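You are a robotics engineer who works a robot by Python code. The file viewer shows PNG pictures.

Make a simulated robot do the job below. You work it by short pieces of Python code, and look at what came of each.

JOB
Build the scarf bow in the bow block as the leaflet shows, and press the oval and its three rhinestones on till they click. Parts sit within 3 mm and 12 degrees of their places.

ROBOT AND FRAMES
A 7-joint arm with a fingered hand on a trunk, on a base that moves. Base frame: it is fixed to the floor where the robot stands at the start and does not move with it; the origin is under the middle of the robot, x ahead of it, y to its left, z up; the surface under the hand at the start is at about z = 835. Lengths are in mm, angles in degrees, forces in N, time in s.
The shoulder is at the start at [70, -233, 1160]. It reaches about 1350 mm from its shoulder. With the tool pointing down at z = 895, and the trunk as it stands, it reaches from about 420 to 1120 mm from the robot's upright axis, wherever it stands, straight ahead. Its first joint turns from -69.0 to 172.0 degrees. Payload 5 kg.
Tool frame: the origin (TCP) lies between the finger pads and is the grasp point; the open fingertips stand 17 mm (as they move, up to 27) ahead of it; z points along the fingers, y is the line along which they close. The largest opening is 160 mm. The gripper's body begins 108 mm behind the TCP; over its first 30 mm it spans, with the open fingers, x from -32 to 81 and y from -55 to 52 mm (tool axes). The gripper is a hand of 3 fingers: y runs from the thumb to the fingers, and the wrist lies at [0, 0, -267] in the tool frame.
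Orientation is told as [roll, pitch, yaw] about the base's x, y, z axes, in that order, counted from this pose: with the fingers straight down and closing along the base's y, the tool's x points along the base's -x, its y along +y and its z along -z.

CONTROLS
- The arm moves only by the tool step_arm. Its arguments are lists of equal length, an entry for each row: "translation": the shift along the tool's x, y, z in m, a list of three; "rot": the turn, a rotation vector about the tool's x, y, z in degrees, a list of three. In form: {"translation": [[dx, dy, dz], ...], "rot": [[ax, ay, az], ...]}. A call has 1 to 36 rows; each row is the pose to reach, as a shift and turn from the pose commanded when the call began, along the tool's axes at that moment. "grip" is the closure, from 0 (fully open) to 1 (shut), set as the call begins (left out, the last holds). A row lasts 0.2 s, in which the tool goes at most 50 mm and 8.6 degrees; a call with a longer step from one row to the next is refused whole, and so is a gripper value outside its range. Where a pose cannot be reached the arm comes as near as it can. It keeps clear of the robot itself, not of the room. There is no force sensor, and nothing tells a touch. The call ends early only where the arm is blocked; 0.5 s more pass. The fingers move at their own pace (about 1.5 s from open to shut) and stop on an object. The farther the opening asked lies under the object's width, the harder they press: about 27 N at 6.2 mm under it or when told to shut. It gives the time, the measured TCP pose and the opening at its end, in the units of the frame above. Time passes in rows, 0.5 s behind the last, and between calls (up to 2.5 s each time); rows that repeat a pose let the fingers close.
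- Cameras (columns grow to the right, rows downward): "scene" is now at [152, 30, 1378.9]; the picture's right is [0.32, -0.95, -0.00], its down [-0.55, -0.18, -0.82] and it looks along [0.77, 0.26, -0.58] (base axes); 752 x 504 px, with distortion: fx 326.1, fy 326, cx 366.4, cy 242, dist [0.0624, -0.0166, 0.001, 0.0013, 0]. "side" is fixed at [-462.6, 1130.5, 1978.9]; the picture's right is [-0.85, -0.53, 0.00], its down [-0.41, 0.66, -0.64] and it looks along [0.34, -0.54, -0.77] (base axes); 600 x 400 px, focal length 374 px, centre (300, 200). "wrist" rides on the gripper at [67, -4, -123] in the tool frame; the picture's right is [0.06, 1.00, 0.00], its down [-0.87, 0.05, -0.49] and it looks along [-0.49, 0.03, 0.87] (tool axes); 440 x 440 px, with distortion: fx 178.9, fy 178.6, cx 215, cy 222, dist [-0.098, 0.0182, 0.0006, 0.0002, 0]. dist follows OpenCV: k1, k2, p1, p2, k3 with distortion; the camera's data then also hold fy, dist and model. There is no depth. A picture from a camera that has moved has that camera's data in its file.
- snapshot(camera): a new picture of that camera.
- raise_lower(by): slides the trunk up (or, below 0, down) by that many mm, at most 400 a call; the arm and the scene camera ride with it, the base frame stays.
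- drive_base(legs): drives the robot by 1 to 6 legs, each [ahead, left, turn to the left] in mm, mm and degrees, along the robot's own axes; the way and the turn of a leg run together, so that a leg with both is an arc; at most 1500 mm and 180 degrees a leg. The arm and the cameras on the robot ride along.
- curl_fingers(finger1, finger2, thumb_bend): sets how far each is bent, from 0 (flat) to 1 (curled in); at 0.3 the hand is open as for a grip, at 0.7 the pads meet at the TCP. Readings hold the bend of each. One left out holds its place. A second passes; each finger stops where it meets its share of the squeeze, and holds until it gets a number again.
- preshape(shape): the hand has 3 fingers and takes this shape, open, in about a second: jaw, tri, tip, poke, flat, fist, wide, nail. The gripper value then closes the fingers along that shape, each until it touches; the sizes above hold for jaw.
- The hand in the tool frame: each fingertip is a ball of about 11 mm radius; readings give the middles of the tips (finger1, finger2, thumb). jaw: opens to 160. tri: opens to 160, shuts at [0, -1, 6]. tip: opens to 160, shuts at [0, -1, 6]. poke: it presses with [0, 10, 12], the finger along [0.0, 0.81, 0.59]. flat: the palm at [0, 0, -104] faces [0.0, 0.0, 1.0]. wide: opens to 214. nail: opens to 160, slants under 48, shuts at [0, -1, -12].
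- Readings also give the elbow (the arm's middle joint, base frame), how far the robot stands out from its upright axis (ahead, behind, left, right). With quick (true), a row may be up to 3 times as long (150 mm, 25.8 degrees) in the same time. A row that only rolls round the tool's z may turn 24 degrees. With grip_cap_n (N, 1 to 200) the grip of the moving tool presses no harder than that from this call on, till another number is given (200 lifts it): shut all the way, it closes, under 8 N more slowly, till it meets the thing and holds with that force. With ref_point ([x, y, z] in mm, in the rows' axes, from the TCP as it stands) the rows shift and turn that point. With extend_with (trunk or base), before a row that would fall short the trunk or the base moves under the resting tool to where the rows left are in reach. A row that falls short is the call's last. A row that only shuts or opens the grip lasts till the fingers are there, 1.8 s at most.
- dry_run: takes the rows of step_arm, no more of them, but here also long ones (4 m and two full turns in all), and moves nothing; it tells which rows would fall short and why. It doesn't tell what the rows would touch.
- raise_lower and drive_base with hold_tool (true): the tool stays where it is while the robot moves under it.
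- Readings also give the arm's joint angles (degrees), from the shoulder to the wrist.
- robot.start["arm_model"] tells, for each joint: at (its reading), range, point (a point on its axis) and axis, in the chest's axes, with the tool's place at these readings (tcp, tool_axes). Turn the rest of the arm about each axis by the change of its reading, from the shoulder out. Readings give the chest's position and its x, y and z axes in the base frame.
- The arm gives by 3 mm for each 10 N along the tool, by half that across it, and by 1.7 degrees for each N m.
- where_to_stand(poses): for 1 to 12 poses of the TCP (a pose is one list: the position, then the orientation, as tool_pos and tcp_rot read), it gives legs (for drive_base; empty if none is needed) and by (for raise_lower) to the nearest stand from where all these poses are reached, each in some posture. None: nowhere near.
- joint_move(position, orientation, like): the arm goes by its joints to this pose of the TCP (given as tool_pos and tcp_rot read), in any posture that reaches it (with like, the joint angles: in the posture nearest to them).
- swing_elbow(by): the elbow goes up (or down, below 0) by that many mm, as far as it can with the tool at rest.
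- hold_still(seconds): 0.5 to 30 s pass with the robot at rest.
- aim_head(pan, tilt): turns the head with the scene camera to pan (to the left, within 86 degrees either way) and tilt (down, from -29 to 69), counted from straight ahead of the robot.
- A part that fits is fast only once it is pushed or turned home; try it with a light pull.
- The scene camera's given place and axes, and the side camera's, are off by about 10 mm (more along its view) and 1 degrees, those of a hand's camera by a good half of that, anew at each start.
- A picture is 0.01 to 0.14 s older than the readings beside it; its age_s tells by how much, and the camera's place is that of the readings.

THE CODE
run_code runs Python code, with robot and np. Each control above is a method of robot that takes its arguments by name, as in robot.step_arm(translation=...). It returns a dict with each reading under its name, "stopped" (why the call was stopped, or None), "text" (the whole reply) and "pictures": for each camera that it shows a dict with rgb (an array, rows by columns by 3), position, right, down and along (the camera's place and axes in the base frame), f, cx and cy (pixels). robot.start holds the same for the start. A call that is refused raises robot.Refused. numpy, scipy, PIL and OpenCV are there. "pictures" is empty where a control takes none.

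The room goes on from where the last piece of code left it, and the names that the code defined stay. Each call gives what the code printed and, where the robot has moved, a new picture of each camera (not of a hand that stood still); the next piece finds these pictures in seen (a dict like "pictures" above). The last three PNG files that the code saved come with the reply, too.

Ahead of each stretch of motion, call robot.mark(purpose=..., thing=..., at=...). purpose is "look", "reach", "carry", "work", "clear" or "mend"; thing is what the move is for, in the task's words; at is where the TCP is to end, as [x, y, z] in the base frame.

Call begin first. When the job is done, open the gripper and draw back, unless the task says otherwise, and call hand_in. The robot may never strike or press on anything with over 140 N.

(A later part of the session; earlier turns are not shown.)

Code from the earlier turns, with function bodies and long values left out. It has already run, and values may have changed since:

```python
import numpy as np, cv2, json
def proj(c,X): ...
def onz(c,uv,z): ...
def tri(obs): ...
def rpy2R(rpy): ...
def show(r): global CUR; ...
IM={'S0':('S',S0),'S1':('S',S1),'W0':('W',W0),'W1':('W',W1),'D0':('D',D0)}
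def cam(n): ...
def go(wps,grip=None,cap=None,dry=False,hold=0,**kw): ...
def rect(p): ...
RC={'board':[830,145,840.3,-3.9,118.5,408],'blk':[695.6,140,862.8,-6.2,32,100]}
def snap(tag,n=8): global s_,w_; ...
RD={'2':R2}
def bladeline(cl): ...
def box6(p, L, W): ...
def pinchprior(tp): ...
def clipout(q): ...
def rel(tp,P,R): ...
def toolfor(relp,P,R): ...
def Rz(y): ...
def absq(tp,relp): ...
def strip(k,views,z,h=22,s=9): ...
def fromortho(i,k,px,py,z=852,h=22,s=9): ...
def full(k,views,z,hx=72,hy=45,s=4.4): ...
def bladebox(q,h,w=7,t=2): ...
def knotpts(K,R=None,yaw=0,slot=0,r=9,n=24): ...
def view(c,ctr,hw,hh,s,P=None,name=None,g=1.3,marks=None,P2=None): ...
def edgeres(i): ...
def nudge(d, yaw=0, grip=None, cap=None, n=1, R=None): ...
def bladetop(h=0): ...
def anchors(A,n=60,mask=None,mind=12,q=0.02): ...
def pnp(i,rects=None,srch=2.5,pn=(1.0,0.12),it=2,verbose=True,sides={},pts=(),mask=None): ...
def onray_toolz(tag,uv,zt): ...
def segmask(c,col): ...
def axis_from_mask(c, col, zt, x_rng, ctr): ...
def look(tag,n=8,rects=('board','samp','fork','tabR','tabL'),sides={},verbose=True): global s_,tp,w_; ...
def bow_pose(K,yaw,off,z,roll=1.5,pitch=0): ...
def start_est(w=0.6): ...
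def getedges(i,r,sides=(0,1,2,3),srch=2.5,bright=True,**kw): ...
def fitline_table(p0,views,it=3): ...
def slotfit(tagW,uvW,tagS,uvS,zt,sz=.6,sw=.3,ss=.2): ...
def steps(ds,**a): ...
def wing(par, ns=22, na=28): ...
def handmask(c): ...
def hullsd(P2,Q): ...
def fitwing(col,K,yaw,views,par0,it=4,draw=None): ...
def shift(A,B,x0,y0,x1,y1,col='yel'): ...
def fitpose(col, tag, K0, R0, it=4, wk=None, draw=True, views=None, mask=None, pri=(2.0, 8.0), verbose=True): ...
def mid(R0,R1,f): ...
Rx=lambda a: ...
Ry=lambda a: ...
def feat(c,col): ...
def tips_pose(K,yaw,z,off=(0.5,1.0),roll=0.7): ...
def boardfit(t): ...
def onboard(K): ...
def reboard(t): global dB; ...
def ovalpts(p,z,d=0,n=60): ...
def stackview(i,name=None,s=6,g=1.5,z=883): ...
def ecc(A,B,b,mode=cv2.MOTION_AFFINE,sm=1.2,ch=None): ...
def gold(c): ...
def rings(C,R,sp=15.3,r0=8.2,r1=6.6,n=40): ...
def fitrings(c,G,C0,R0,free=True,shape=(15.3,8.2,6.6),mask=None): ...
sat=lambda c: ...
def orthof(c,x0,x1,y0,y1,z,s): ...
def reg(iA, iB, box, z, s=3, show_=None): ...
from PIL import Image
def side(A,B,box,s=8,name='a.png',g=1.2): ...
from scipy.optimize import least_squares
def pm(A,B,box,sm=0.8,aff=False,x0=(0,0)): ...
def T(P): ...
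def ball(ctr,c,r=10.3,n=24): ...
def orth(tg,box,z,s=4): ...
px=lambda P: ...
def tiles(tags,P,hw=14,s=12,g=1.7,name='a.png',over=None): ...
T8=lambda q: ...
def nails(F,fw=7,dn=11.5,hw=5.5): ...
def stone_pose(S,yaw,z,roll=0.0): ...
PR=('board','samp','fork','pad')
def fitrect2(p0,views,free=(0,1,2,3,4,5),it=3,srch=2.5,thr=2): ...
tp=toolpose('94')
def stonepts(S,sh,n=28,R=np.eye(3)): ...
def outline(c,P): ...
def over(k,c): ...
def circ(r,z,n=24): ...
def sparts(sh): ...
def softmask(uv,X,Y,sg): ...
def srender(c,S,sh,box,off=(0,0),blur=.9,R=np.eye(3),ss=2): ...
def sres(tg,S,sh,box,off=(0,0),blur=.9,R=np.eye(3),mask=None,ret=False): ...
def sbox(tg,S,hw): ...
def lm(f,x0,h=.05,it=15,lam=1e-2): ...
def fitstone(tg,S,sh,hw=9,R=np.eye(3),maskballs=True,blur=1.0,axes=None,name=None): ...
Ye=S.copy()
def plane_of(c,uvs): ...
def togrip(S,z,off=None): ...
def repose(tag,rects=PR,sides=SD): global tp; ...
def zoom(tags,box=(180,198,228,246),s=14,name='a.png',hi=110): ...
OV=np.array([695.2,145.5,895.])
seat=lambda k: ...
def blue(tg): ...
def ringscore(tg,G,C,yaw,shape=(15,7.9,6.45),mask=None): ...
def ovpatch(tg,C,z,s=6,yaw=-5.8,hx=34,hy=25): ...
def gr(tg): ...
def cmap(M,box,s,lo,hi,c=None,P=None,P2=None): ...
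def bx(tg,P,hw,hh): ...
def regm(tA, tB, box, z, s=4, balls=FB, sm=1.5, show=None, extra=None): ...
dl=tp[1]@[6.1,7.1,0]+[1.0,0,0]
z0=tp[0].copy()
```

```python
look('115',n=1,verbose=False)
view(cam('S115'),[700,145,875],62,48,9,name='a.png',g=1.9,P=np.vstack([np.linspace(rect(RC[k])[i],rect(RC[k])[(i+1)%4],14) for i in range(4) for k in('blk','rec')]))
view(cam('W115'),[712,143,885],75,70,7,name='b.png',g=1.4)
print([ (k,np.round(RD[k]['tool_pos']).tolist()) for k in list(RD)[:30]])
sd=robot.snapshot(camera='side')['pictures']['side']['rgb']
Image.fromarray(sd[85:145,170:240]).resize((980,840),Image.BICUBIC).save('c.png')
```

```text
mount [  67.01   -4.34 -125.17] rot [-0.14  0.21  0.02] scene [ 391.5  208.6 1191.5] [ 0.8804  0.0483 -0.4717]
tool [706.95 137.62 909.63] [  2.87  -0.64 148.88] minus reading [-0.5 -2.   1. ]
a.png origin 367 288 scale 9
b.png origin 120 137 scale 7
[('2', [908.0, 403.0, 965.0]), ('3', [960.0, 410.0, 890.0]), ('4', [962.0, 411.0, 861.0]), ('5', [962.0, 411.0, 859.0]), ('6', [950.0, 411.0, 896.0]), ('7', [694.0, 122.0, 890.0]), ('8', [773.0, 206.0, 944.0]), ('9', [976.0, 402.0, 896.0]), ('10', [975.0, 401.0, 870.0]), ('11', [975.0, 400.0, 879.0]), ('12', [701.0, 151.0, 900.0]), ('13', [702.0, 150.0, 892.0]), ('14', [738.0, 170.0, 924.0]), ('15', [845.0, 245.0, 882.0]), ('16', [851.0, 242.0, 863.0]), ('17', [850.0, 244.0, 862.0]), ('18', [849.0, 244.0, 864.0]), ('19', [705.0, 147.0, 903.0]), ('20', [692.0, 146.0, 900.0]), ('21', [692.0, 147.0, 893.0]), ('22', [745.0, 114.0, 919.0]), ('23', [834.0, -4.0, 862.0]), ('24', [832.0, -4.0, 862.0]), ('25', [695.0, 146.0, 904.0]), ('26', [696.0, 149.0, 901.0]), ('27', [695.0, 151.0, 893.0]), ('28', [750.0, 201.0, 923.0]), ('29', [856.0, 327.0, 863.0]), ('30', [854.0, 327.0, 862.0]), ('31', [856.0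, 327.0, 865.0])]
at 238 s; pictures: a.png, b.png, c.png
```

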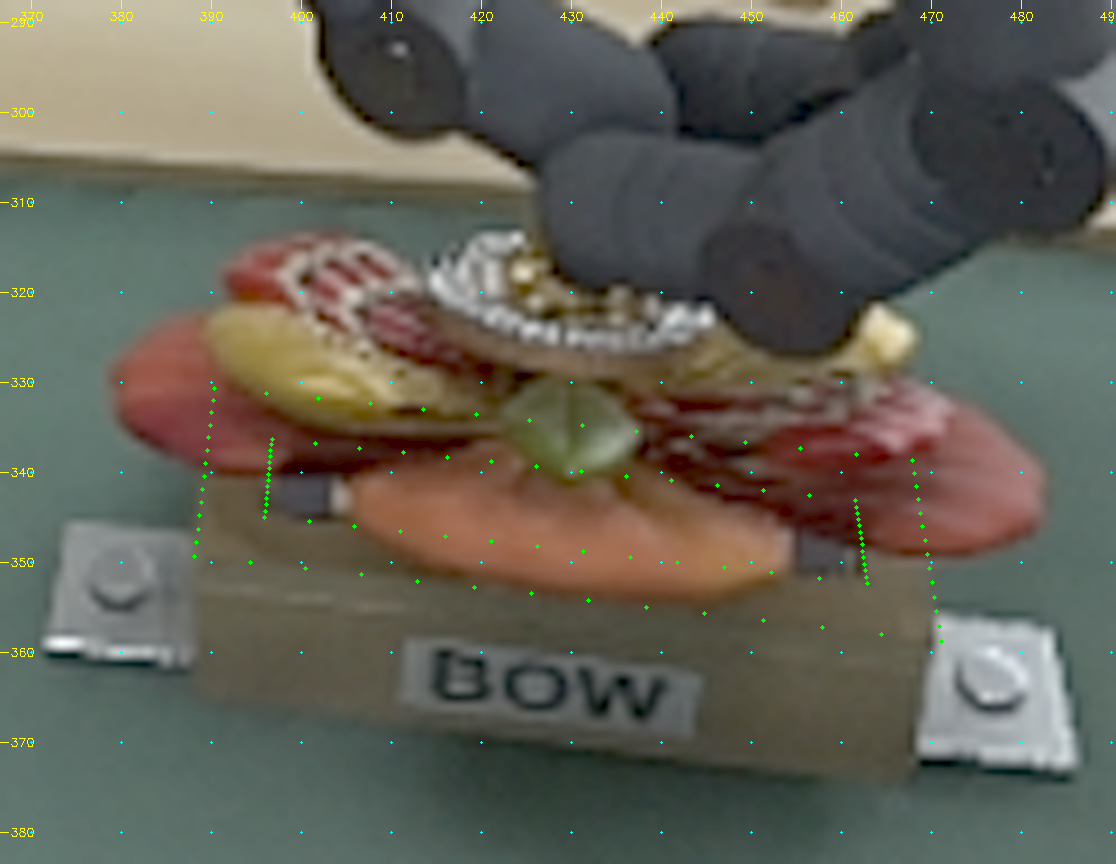

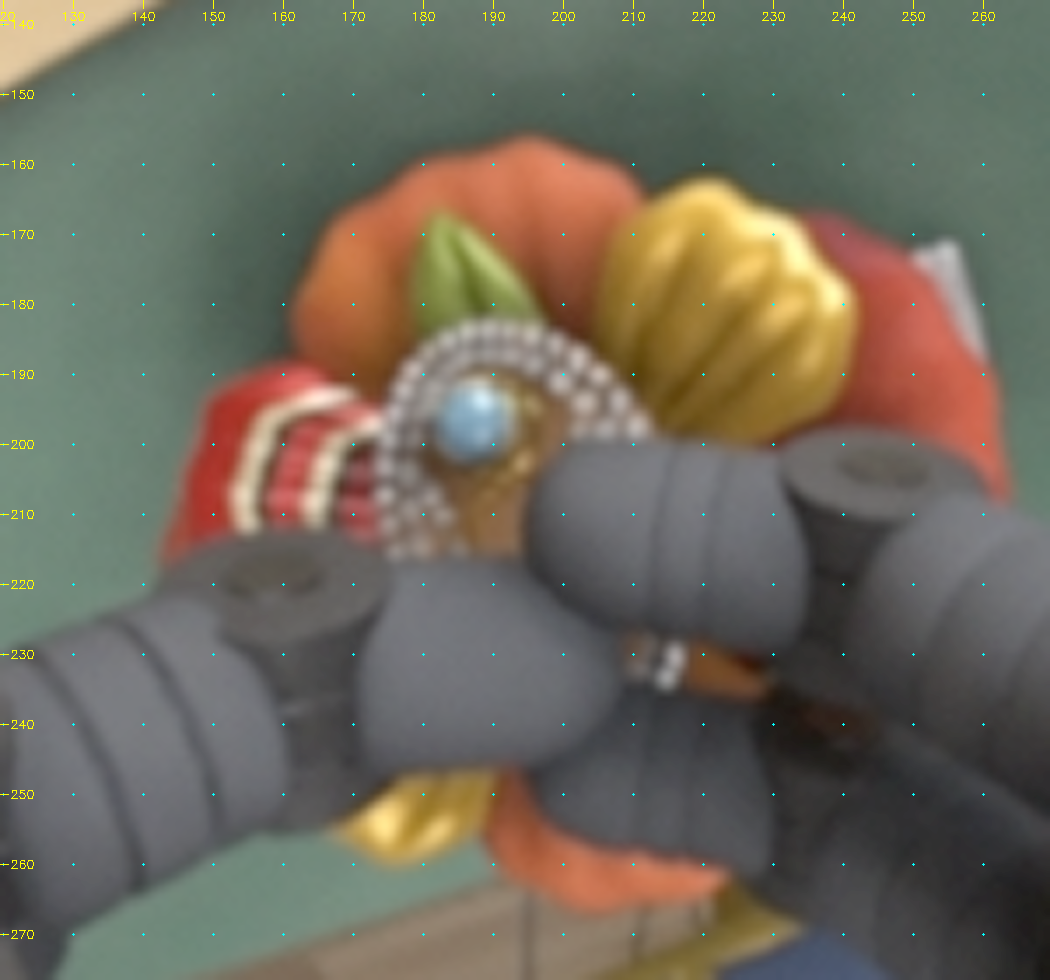

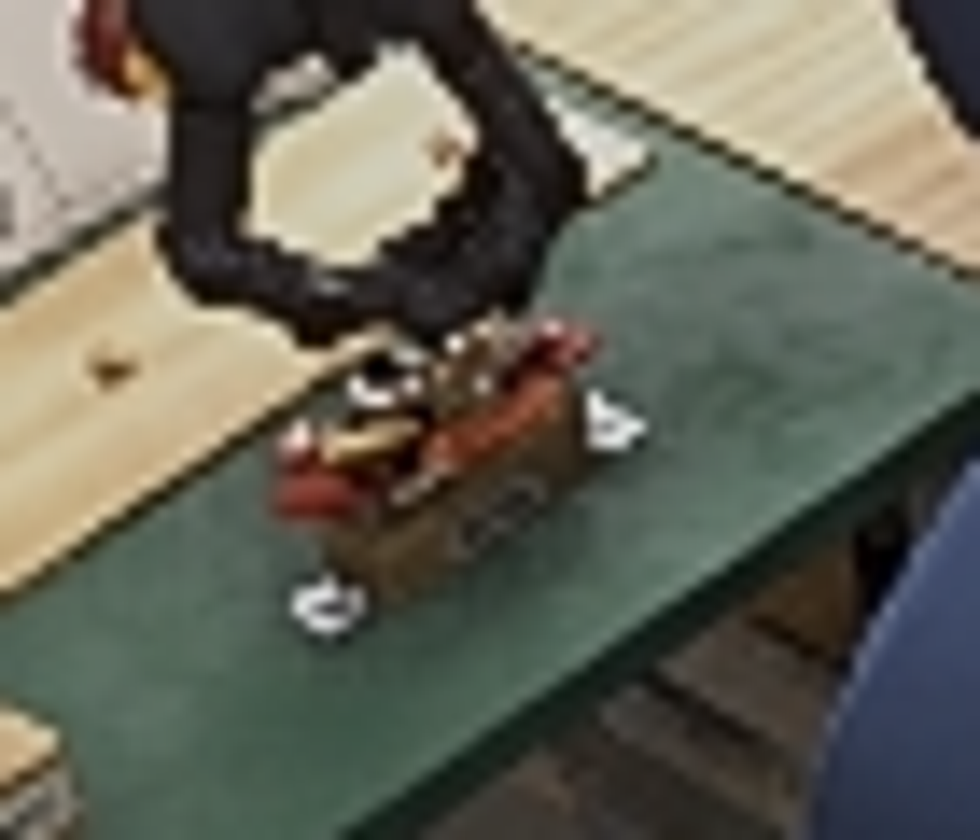

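```python
B0=np.array([694.75,145.4,865.9]); RB=Rz(-5.85)
loc=lambda P:(np.array(P)-B0)@RB
# upright landmarks
leafN=tri([(cam('S112'),np.array([428.9,363.6])),(cam('W93'),np.array([248.8,202.0]))]); leafF=tri([(cam('W112'),np.array([183.3,178.3])),(cam('W93'),np.array([160.7,179.8]))])
print('leaf',loc(leafN[0]),leafN[1],loc(leafF[0]),leafF[1])
dome=tri([(cam('S110'),np.array([430.6,312.6])),(cam('W111'),np.array([201.2,211.9]))]); print('dome',loc(dome[0]),dome[1])
rimN=onz(cam('S112'),np.array([431.3,343.3]),895.2); print('rimN',loc(rimN))
rimF=onz(cam('W111'),np.array([195.5,195.0]),895.2); print('rimF',loc(rimF))
def tilt(P,x):
    return B0+(np.array(P)@Ry(x[0]).T+[x[1],x[3],x[2]])@RB.T
LM=[(loc(leafN[0]),'S115',(430.1,340.3)),(loc(leafF[0]),'W115',(182.7,166.6)),(loc(dome[0]),'W115',(187.6,196.6)),(loc(rimN),'S115',(432.3,325.3)),(loc(rimF),'W115',(186.0,184.2))]
def f(x): return np.concatenate([proj(cam(t),tilt(P,x))-uv for P,t,uv in LM])
print(Ry(10)@[0,0,1])
s_=least_squares(f,[25,0,0,0]); XT=s_.x; print(np.round(XT,2),np.round(s_.fun,1))
ims=[]
for tg in('S2','S6','S14'):
    f_=IM[tg][1]['f32'][305:380,380:480]; ims.append(cv2.resize((255*np.clip(f_/230,0,1)**(1/1.4)).astype(np.uint8),None,fx=5,fy=5,interpolation=cv2.INTER_CUBIC))
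Image.fromarray(np.hstack(ims)).save('a.png')
view(cam('W3'),[980,410,850],70,45,8,name='b.png',g=1.5)
view(cam('W14'),B0,70,50,8,name='c.png',g=1.3)
```

```text
leaf [-45.97291962   1.74878994  17.90889726] [array([-0.1, -0.1]), array([ 0.1, -0.1])] [47.73036418 -3.23002523 19.21618602] [array([-0.4,  0.3]), array([-0. , -0.4])]
dome [16.24712148 -0.81834049 37.33083734] [array([0.4, 0.1]), array([-0.6,  0.2])]
rimN [-26.62746455  -0.74621589  29.3       ]
rimF [29.00828166 -1.76945921 29.3       ]
[0.17364818 0.         0.98480775]
[26.73  1.27  2.58 -0.22] [-0.1 -0.1  0.5 -0.3  0.1  0.5 -0.5  0.  -0.1 -0.3]
b.png origin 134 173 scale 8
c.png origin 121 101 scale 8
at 238 s; pictures: a.png, b.png, c.png
```

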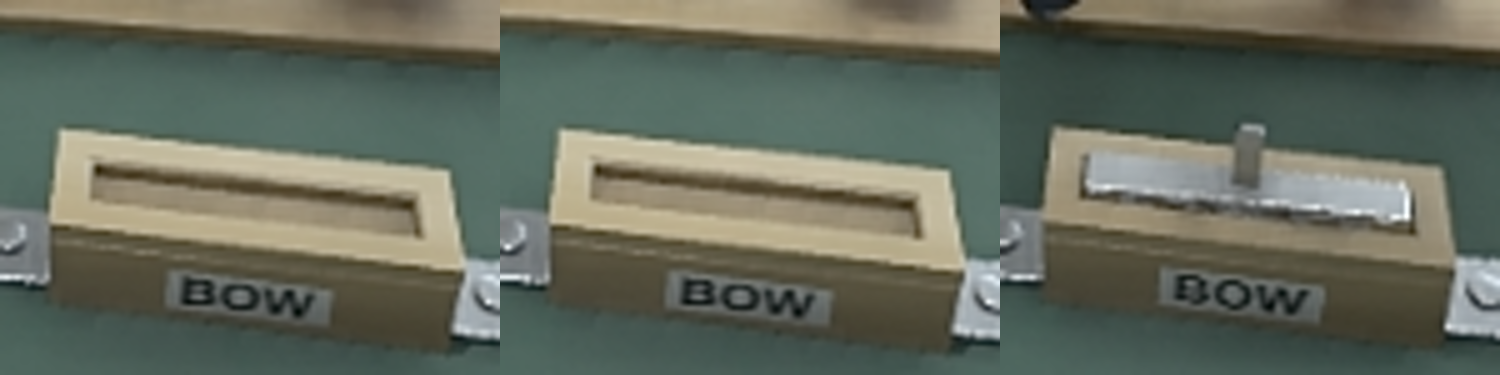

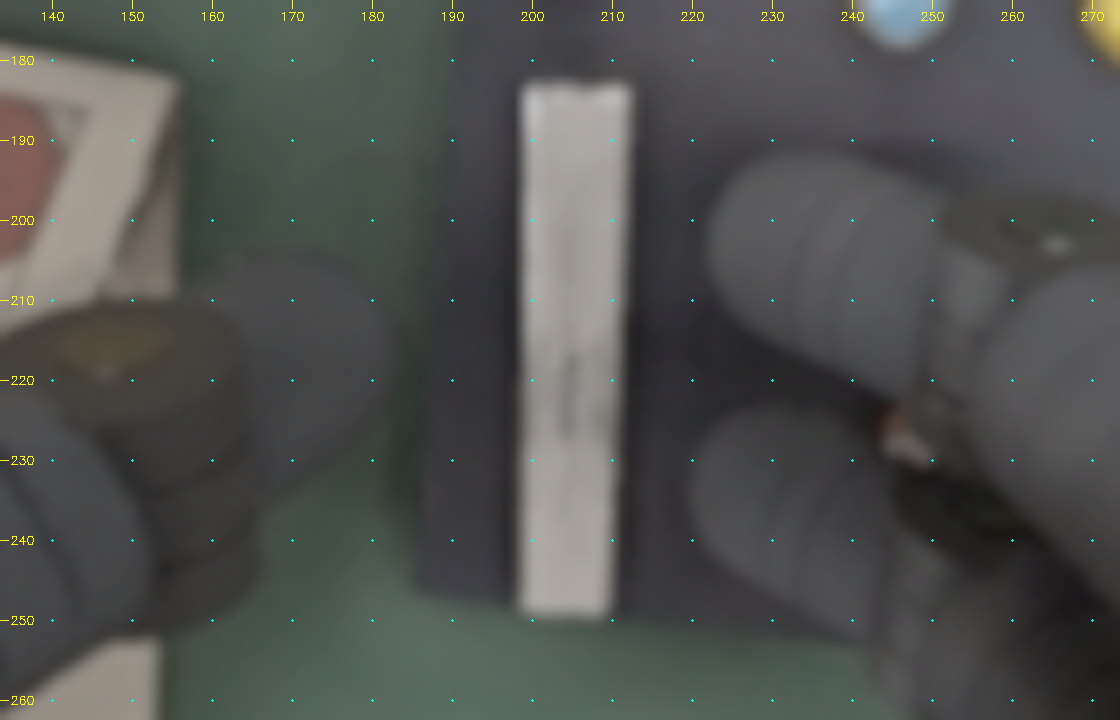

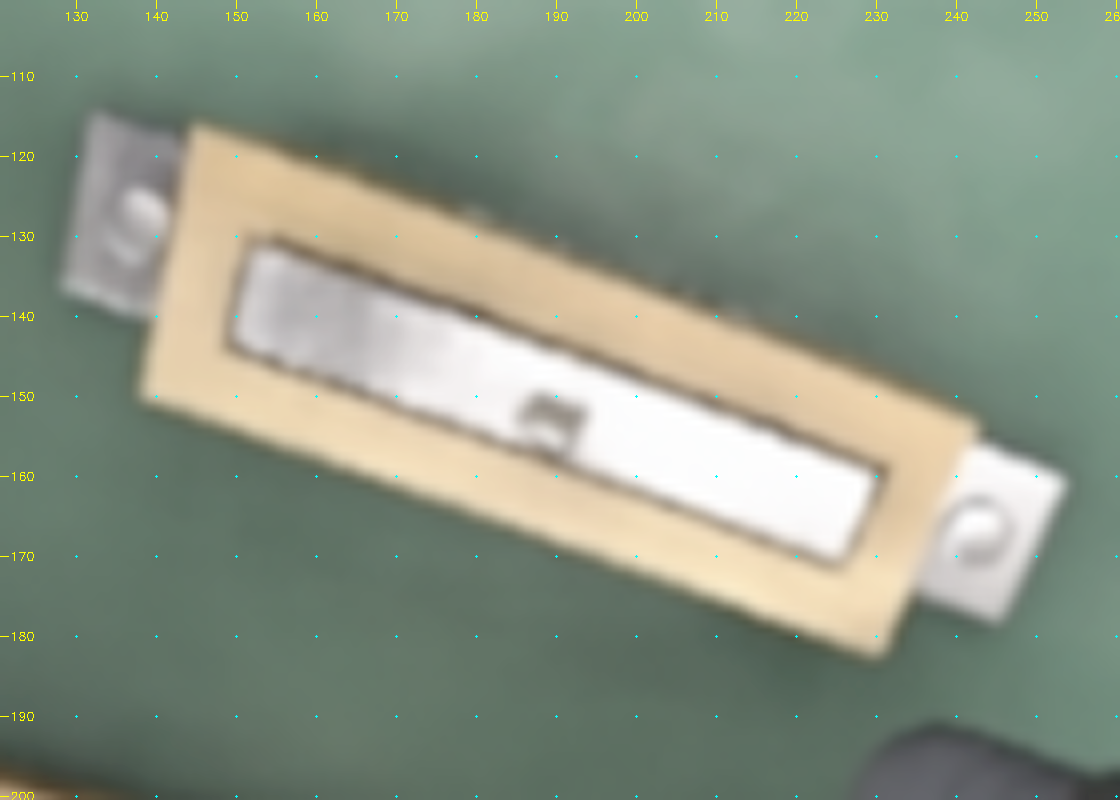

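```python
def cp(th):
    x=XT*th/XT[0]; x[3]=0; return tilt([-26.8,-1.0,30.0],x)
F2=T([-15.2,4.4,-13.3]); print(F2)
rows=[]
for th,up in((26.7,2.5),(26.7,0),(24,0),(20.5,0),(17,0),(13.5,0),(10,0),(6.5,0.2),(3.5,0.5)):
    tgt=cp(th)+np.array([4.7,-2.3,11.2+up]); rows.append(tgt-F2)
print(np.round(rows,1))
robot.mark(purpose='mend',thing='scarf bow',at=(np.array(CUR['tool_pos'])+rows[-1]).tolist())
r=steps(rows)
look('116',n=1)
zoom(['W115','W116'],box=(150,150,260,270),s=6,hi=230)
zoom(['S112','S116'],box=(375,285,490,385),s=6,hi=150,name='c.png')
```

```text
[692.14129602 142.20573208 923.30304418]
[[ -1.9   0.8  -2.3]
 [ -1.9   0.8  -4.8]
 [ -3.9   1.   -5.6]
 [ -6.3   1.3  -6.7]
 [ -8.8   1.5  -8. ]
 [-11.1   1.8  -9.5]
 [-13.4   2.  -11. ]
 [-15.6   2.2 -12.5]
 [-17.4   2.4 -13.8]]
{'stopped': None, 'time_s': 241.0, 'tool_pos': [691.6, 141.9, 896.2], 'tcp_rot': [3.1, -0.8, 148.8], 'opening': 0.0, 'shape': 'nail', 'bend': [0.76, 0.76, 0.84], 'fingertips': [[15.1, 5.7, -12.1], [-15.0, 5.2, -12.6], [-0.7, -6.6, -15.0]], 'joint angles': [151.0, 26.4, -116.1, 135.0, -55.1, 43.2, -40.8], 'robot x, y, heading': [232.1, 204.1, 0.1], 'chest position': [236.6, 203.1, 959.7]}
mount [  66.59   -3.4  -122.5 ] rot [-0.21  0.09  0.12] scene [ 391.1  208.7 1191.3] [ 0.8806  0.0482 -0.4714]
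W116 dp [ 1.16  1.18 -0.38 -0.01  0.05  0.03] cost 10.4 edges [('board', 0, 56), ('samp', 0, 12), ('samp', 1, 15), ('samp', 2, 14), ('samp', 3, 14), ('tabR', 1, 17), ('tabR', 2, 6)] pts 0
tool [690.38 140.38 897.19] [  3.01  -0.61 148.86] minus reading [-1.2 -1.5  1. ]
at 242 s; pictures: scene, wrist, side, a.png, c.png
```

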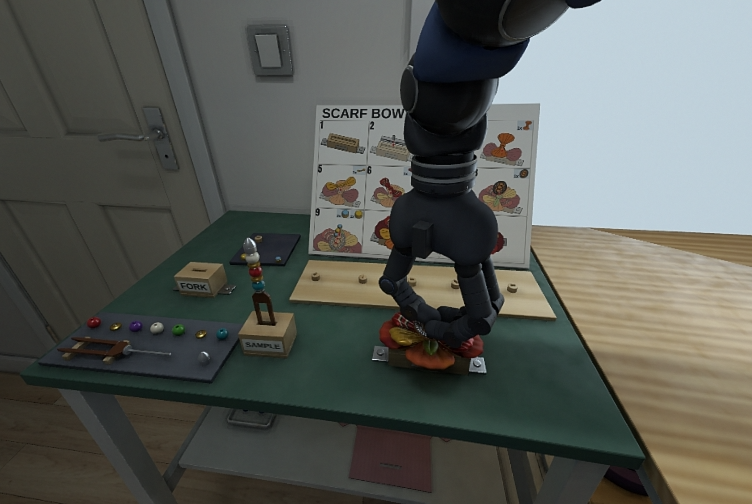

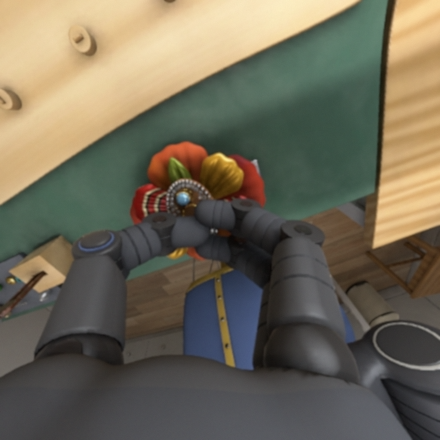

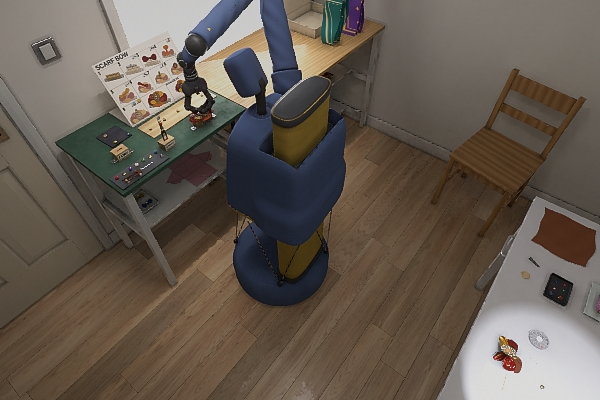

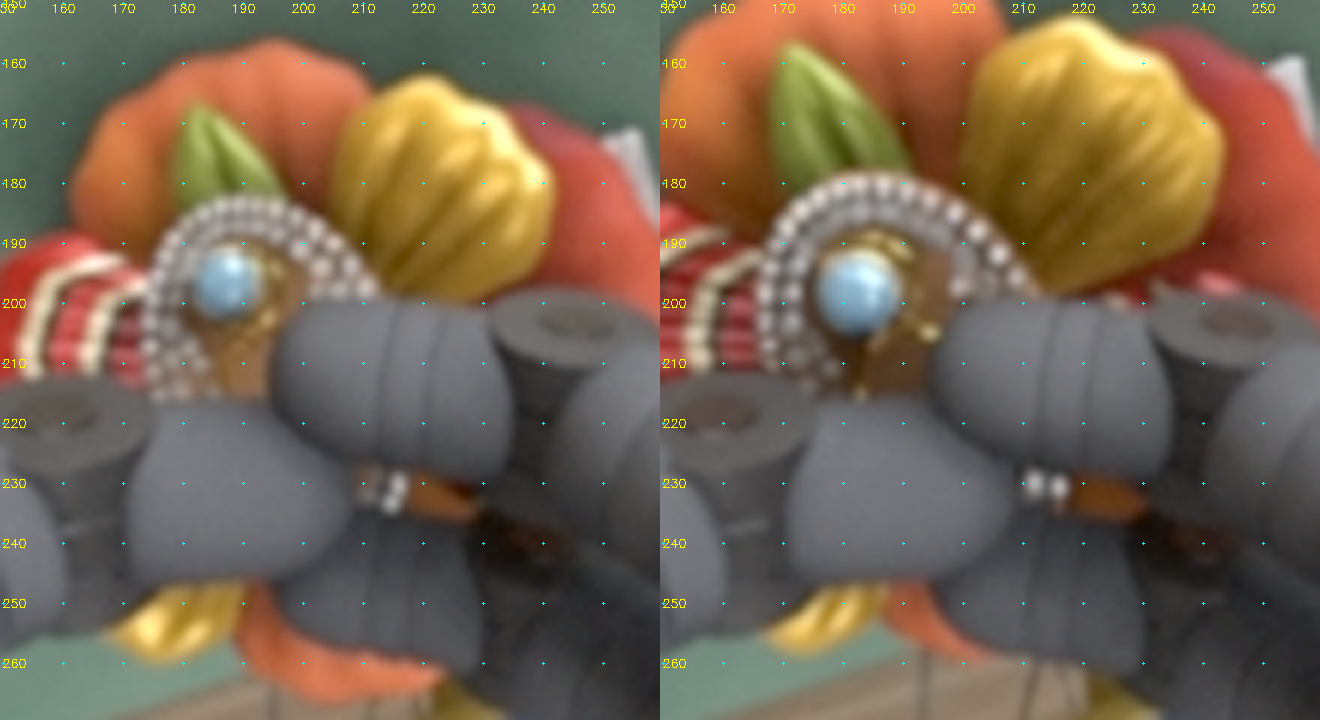

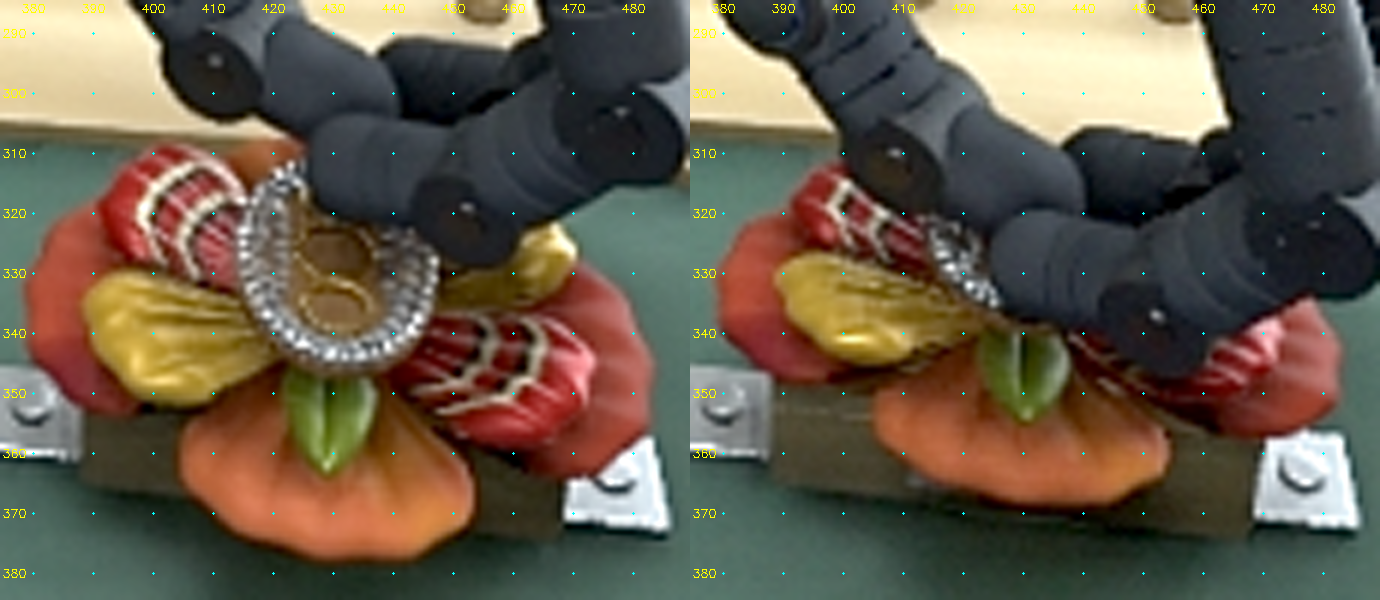

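```python
L0=dict(leafN=loc(leafN[0]),leafF=loc(leafF[0]),dome=loc(dome[0]),rimN=loc(rimN),rimF=loc(rimF),orgN=loc(onz(cam('S112'),np.array([432,377.6]),874)))
def fittilt(LM,x0=(10,0,0,0)):
    s_=least_squares(lambda x:np.concatenate([proj(cam(t),tilt(L0[k],x))-uv for k,t,uv in LM]),x0); print(np.round(s_.x,2),np.round(s_.fun,1)); return s_.x
XT2=fittilt([('leafN','S116',(430.0,354.7)),('leafF','W116',(172.0,156.3)),('dome','W116',(182.3,198.7)),('rimF','W116',(179.5,180.8))])
def body(P,x): return (loc(P)-[x[1],x[3],x[2]])@Ry(x[0])
for q in CUR['fingertips']: print('ball',np.round(body(T(q),XT2),1))
print(np.round([body(P,XT2) for P in T(nails(CUR['fingertips'],6.5,11.3))[[0,4,5,9,10,14]]],1))
OVb=lambda x:np.array([tilt(P,x) for P in ovalpts([0.9,-1.0,0,30,21],28.3)])
view(cam('S116'),[700,145,885],45,40,12,name='a.png',g=1.9,P=OVb(XT2),P2=T(nails(CUR['fingertips'],6.5,11.3)))
view(cam('W116'),[700,145,895],55,55,9,name='b.png',g=1.4,P=OVb(XT2),P2=T(nails(CUR['fingertips'],6.5,11.3)))
```

```text
[ 9.36  0.76  1.8  -0.49] [-0.3 -0.1  0.4 -0.1  0.7  0.1 -0.9 -0. ]
ball [  0.1 -16.   42.3]
ball [-26.6  -2.7  38.7]
ball [-9.1  2.  43.2]
[[ -0.5  -8.3  30.5]
 [  9.3 -13.   32. ]
 [-27.3   5.   26.9]
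 [-17.4   0.3  28.4]
 [-15.3  -2.1  31.2]
 [ -5.5  -6.8  32.7]]
a.png origin 384 290 scale 12
b.png origin 137 159 scale 9
at 242 s; pictures: a.png, b.png
```

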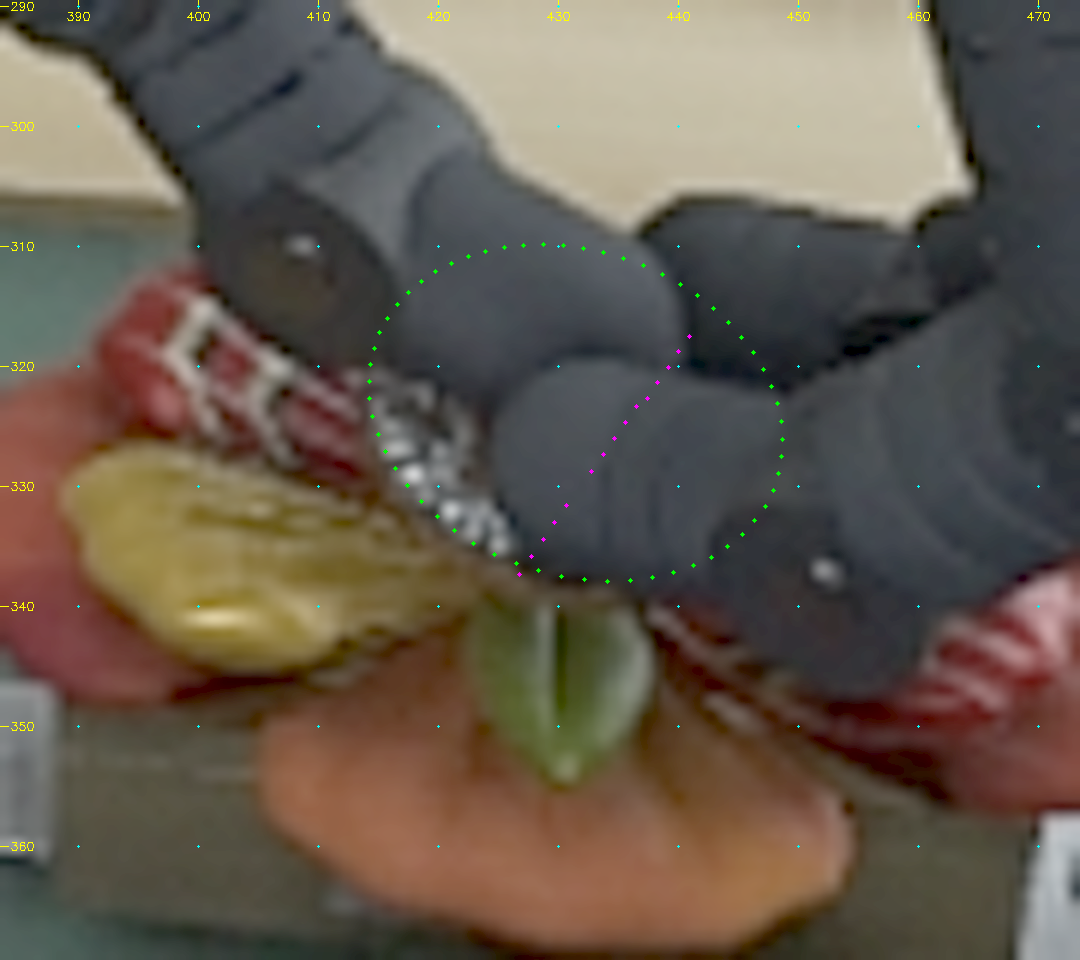

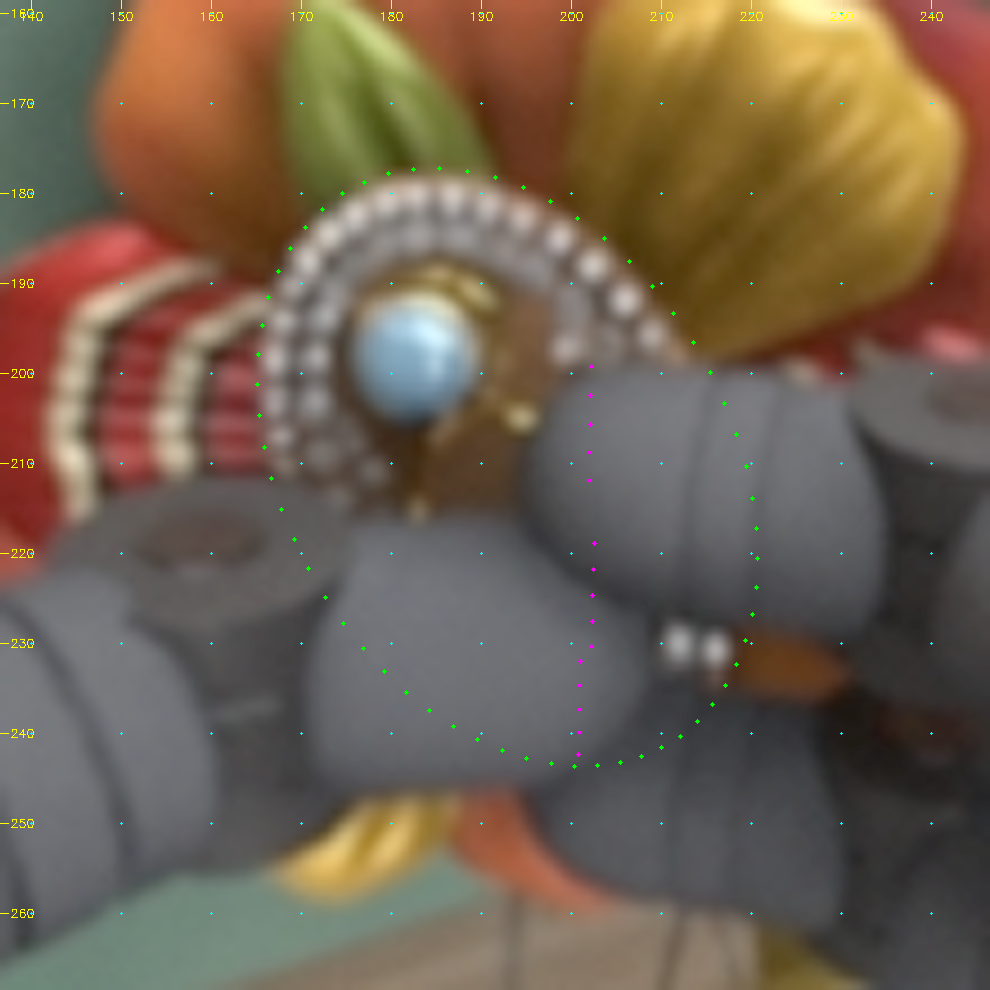

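```python
r=steps([[-1.6,0.15,-1.3],[-3.2,0.3,-2.8],[-4.6,0.45,-4.3],[-5.5,0.55,-5.4]])
look('117',n=1)
zoom(['W116','W117'],box=(150,145,260,265),s=6,hi=230)
zoom(['S112','S117'],box=(375,285,490,385),s=6,hi=150,name='c.png')
A=IM['S112'][1];B=IM['S117'][1]
for nm,box in(('redL',(376,335,388,352)),('redR',(472,345,486,362)),('orange',(405,366,455,381)),('leaf',(421,352,437,366)),('yel',(387,336,406,353)),('bolt',(468,366,490,376))): print(nm,pm(A,B,box))
```

```text
{'stopped': None, 'time_s': 245.7, 'tool_pos': [686.0, 142.2, 889.8], 'tcp_rot': [2.9, -0.6, 148.9], 'opening': 0.0, 'shape': 'nail', 'bend': [0.77, 0.77, 0.85], 'fingertips': [[14.8, 4.2, -12.6], [-15.4, 3.0, -13.3], [0.2, -4.5, -16.0]], 'joint angles': [150.7, 26.5, -115.6, 135.9, -54.8, 42.7, -39.7], 'robot x, y, heading': [232.2, 204.1, 0.1], 'chest position': [236.6, 203.0, 959.7]}
mount [  65.8    -4.63 -124.59] rot [-0.04  0.05  0.1 ] scene [ 391.1  208.6 1191.4] [ 0.8806  0.0482 -0.4714]
W117 dp [ 2.03  1.04 -0.72  0.03  0.19  0.25] cost 45.9 edges [('board', 0, 50), ('samp', 0, 13), ('samp', 1, 17), ('samp', 2, 13), ('samp', 3, 14), ('tabR', 1, 18), ('tabR', 2, 9), ('tabL', 0, 6), ('tabL', 3, 8)] pts 0
tool [684.24 141.04 893.26] [  3.09  -0.52 148.85] minus reading [-1.8 -1.2  3.5]
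redL (array([-0.054, -0.246]), 0.0387)
redR (array([-0.196, -0.909]), 0.062)
orange (array([-0.185, -0.514]), 0.0678)
leaf (array([ 0.601, -0.118]), 0.0918)
yel (array([-0.057,  0.319]), 0.0584)
bolt (array([-0.037, -0.146]), 0.0705)
at 246 s; pictures: scene, wrist, side, a.png, c.png
```

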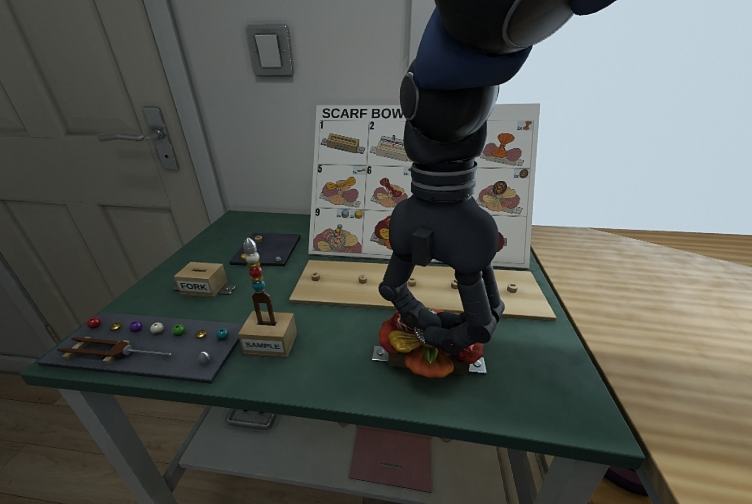

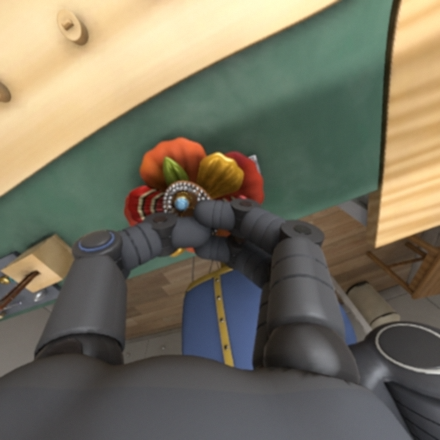

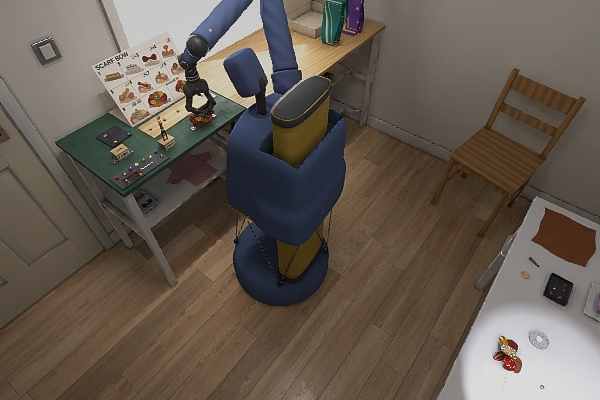

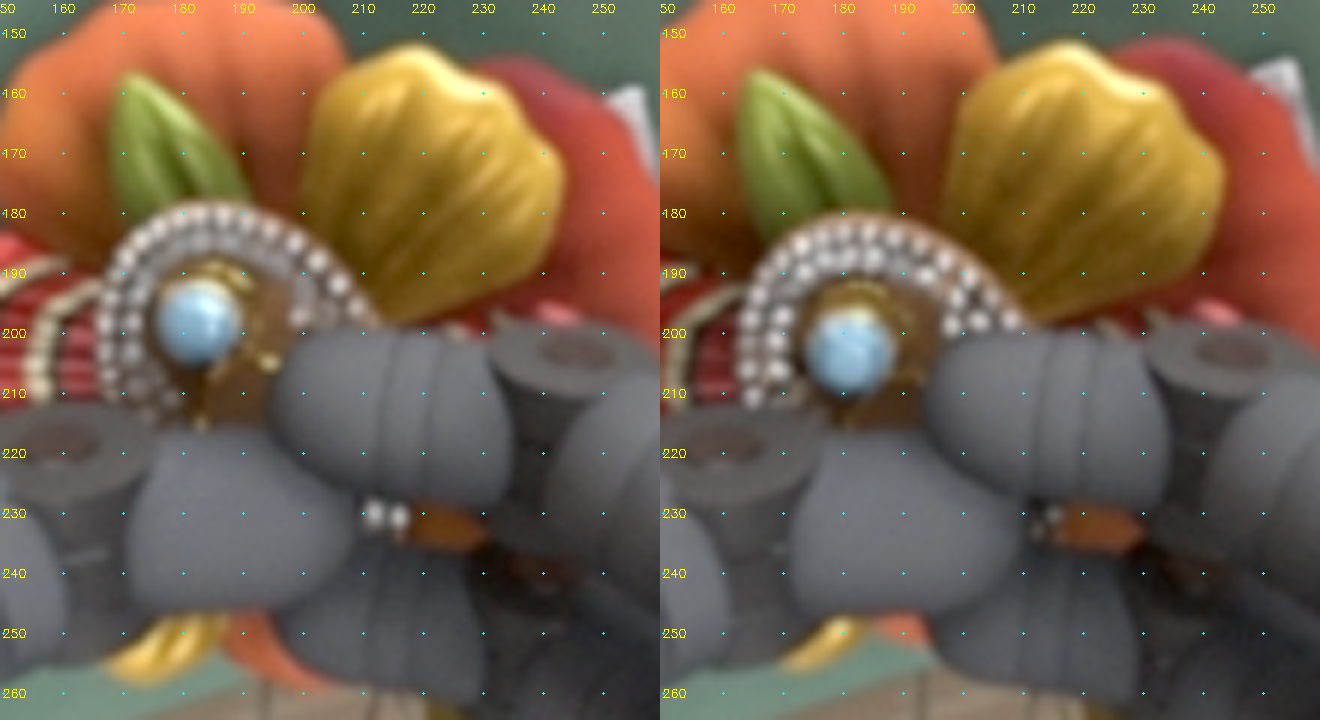

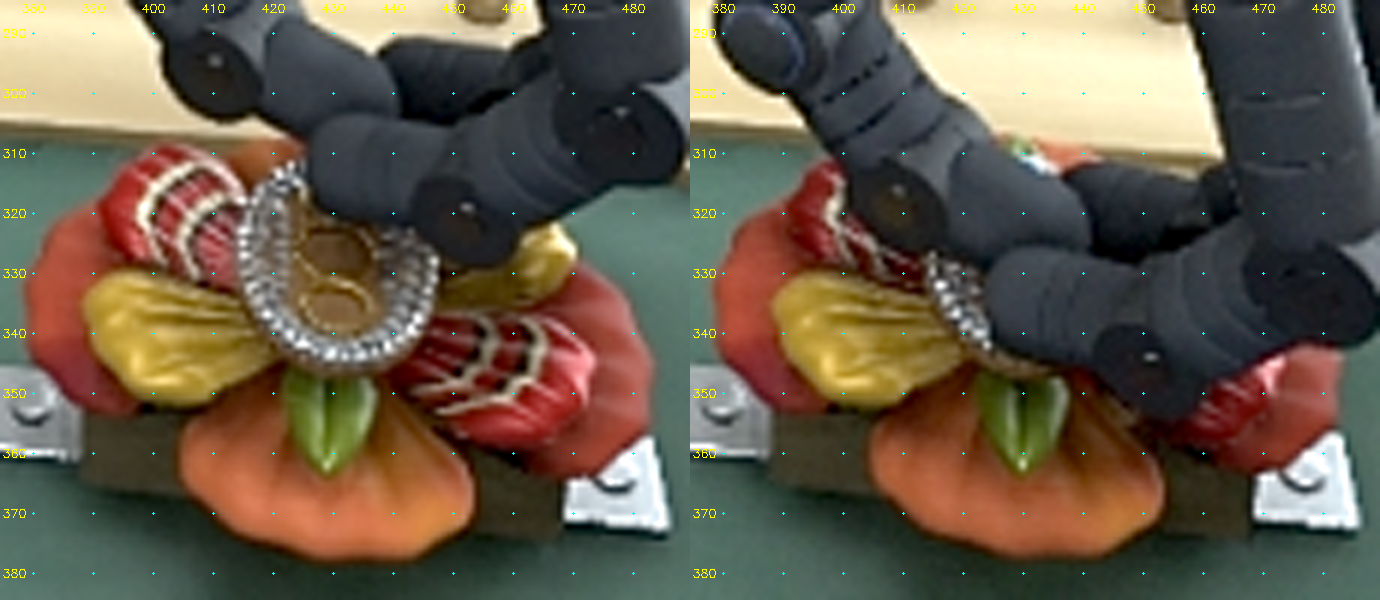

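```python
robot.mark(purpose='clear',thing='scarf bow',at=[686,142,906])
r=steps([[0,0,1.5],[0,0,4.5],[0,0,9],[0,0,15]])
SOFF=np.array([7.0,-0.7,0.])
p1,R1=stone_pose(Ye,149,860,roll=3.0)
robot.mark(purpose='reach',thing='yellow rhinestone',at=(p1+[1.5,0.5,-18]).tolist())
p0=np.array(CUR['tool_pos'])+[-1,-1.2,1.3]
wps=[(p0+[8,6,22],R1),([800,255,935],R1),([900,440,915],R1),(p1+[-1,-3,12],R1),(p1,R1)]
go(wps,start=(p0,rpy2R(CUR['tcp_rot'])),dry=True,v=40,rnd=25)
r=go(wps,start=(p0,rpy2R(CUR['tcp_rot'])),v=40,rnd=25,grip=0.915,cap=20)
SD={}
look('118',rects=PR,n=6)
SY=np.array([6.8,7.0,6.8,6.2,11.5])
S,cst=fitstone('W118',Ye,SY,hw=11,blur=.8); print(S,cst,'in tool',tp[1].T@(S-tp[0]), 'err',tp[0]-p1)
c=cam('W118')
view(c,S+[0,0,5],35,35,14,name='a.png',g=1.5,P=np.vstack([S+P for P in sparts(SY)[:2]]),P2=np.vstack([ball(T(q),c) for q in CUR['fingertips']]))
view(cam('S118'),OV,60,48,9,name='b.png',g=1.5,P=rings(OV,Rz(-5.8),15,7.9,6.45,n=12))
```

```text
{'stopped': None, 'time_s': 246.9, 'tool_pos': [686.2, 140.8, 905.2], 'tcp_rot': [2.9, -0.6, 148.9], 'opening': 0.0, 'shape': 'nail', 'bend': [0.76, 0.76, 0.84], 'fingertips': [[15.2, 5.4, -12.6], [-15.3, 5.0, -12.9], [0.4, -5.3, -14.6]], 'joint angles': [151.7, 26.9, -115.1, 135.1, -55.6, 44.5, -40.6], 'robot x, y, heading': [232.1, 204.1, 0.1], 'chest position': [236.8, 202.9, 959.7]}
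14 rows: every row is in reach
fingertips at the last pose, as now bent (base frame): [[927.0, 471.0, 870.0], [901.0, 487.0, 871.0], [920.0, 489.0, 872.0]]
14 rows
{'stopped': None, 'time_s': 251.5, 'tool_pos': [917.4, 482.9, 858.3], 'tcp_rot': [3.1, 0.1, 148.8], 'opening': 12.0, 'shape': 'nail', 'bend': [0.72, 0.72, 0.57], 'fingertips': [[15.8, 16.9, -12.3], [-14.8, 16.9, -12.2], [-0.1, -19.4, -12.5]], 'joint angles': [136.5, -11.8, -121.1, 84.9, -54.5, 50.2, -50.4], 'robot x, y, heading': [232.2, 204.1, 0.1], 'chest position': [237.8, 206.0, 959.0]}
mount [  67.27   -3.57 -125.06] rot [-0.14  0.12  0.2 ] scene [ 392.9  211.8 1191.3] [ 0.8799  0.047  -0.4729]
W118 dp [ 2.99  1.19  0.61  0.02 -0.15 -0.02] cost 55.3 edges [('board', 0, 16), ('board', 2, 11), ('board', 3, 50), ('samp', 0, 18), ('samp', 1, 6), ('samp', 2, 21), ('fork', 0, 23), ('fork', 1, 11), ('fork', 2, 27), ('fork', 3, 11), ('pad', 0, 31), ('pad', 1, 50), ('pad', 2, 60), ('pad', 3, 28)] pts 0
tool [915.79 480.38 861.09] [  2.75   0.24 148.87] minus reading [-1.6 -2.5  2.8]
[924.55449039 477.29621348 844.2       ] 12.996719041965004 in tool [ 9.026174   -2.6983296  16.81652647] err [-1.59094402  0.87220399  1.08931009]
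a.png origin 166 171 scale 14
b.png origin 372 279 scale 9
at 252 s; pictures: scene, wrist, side, a.png, b.png
```

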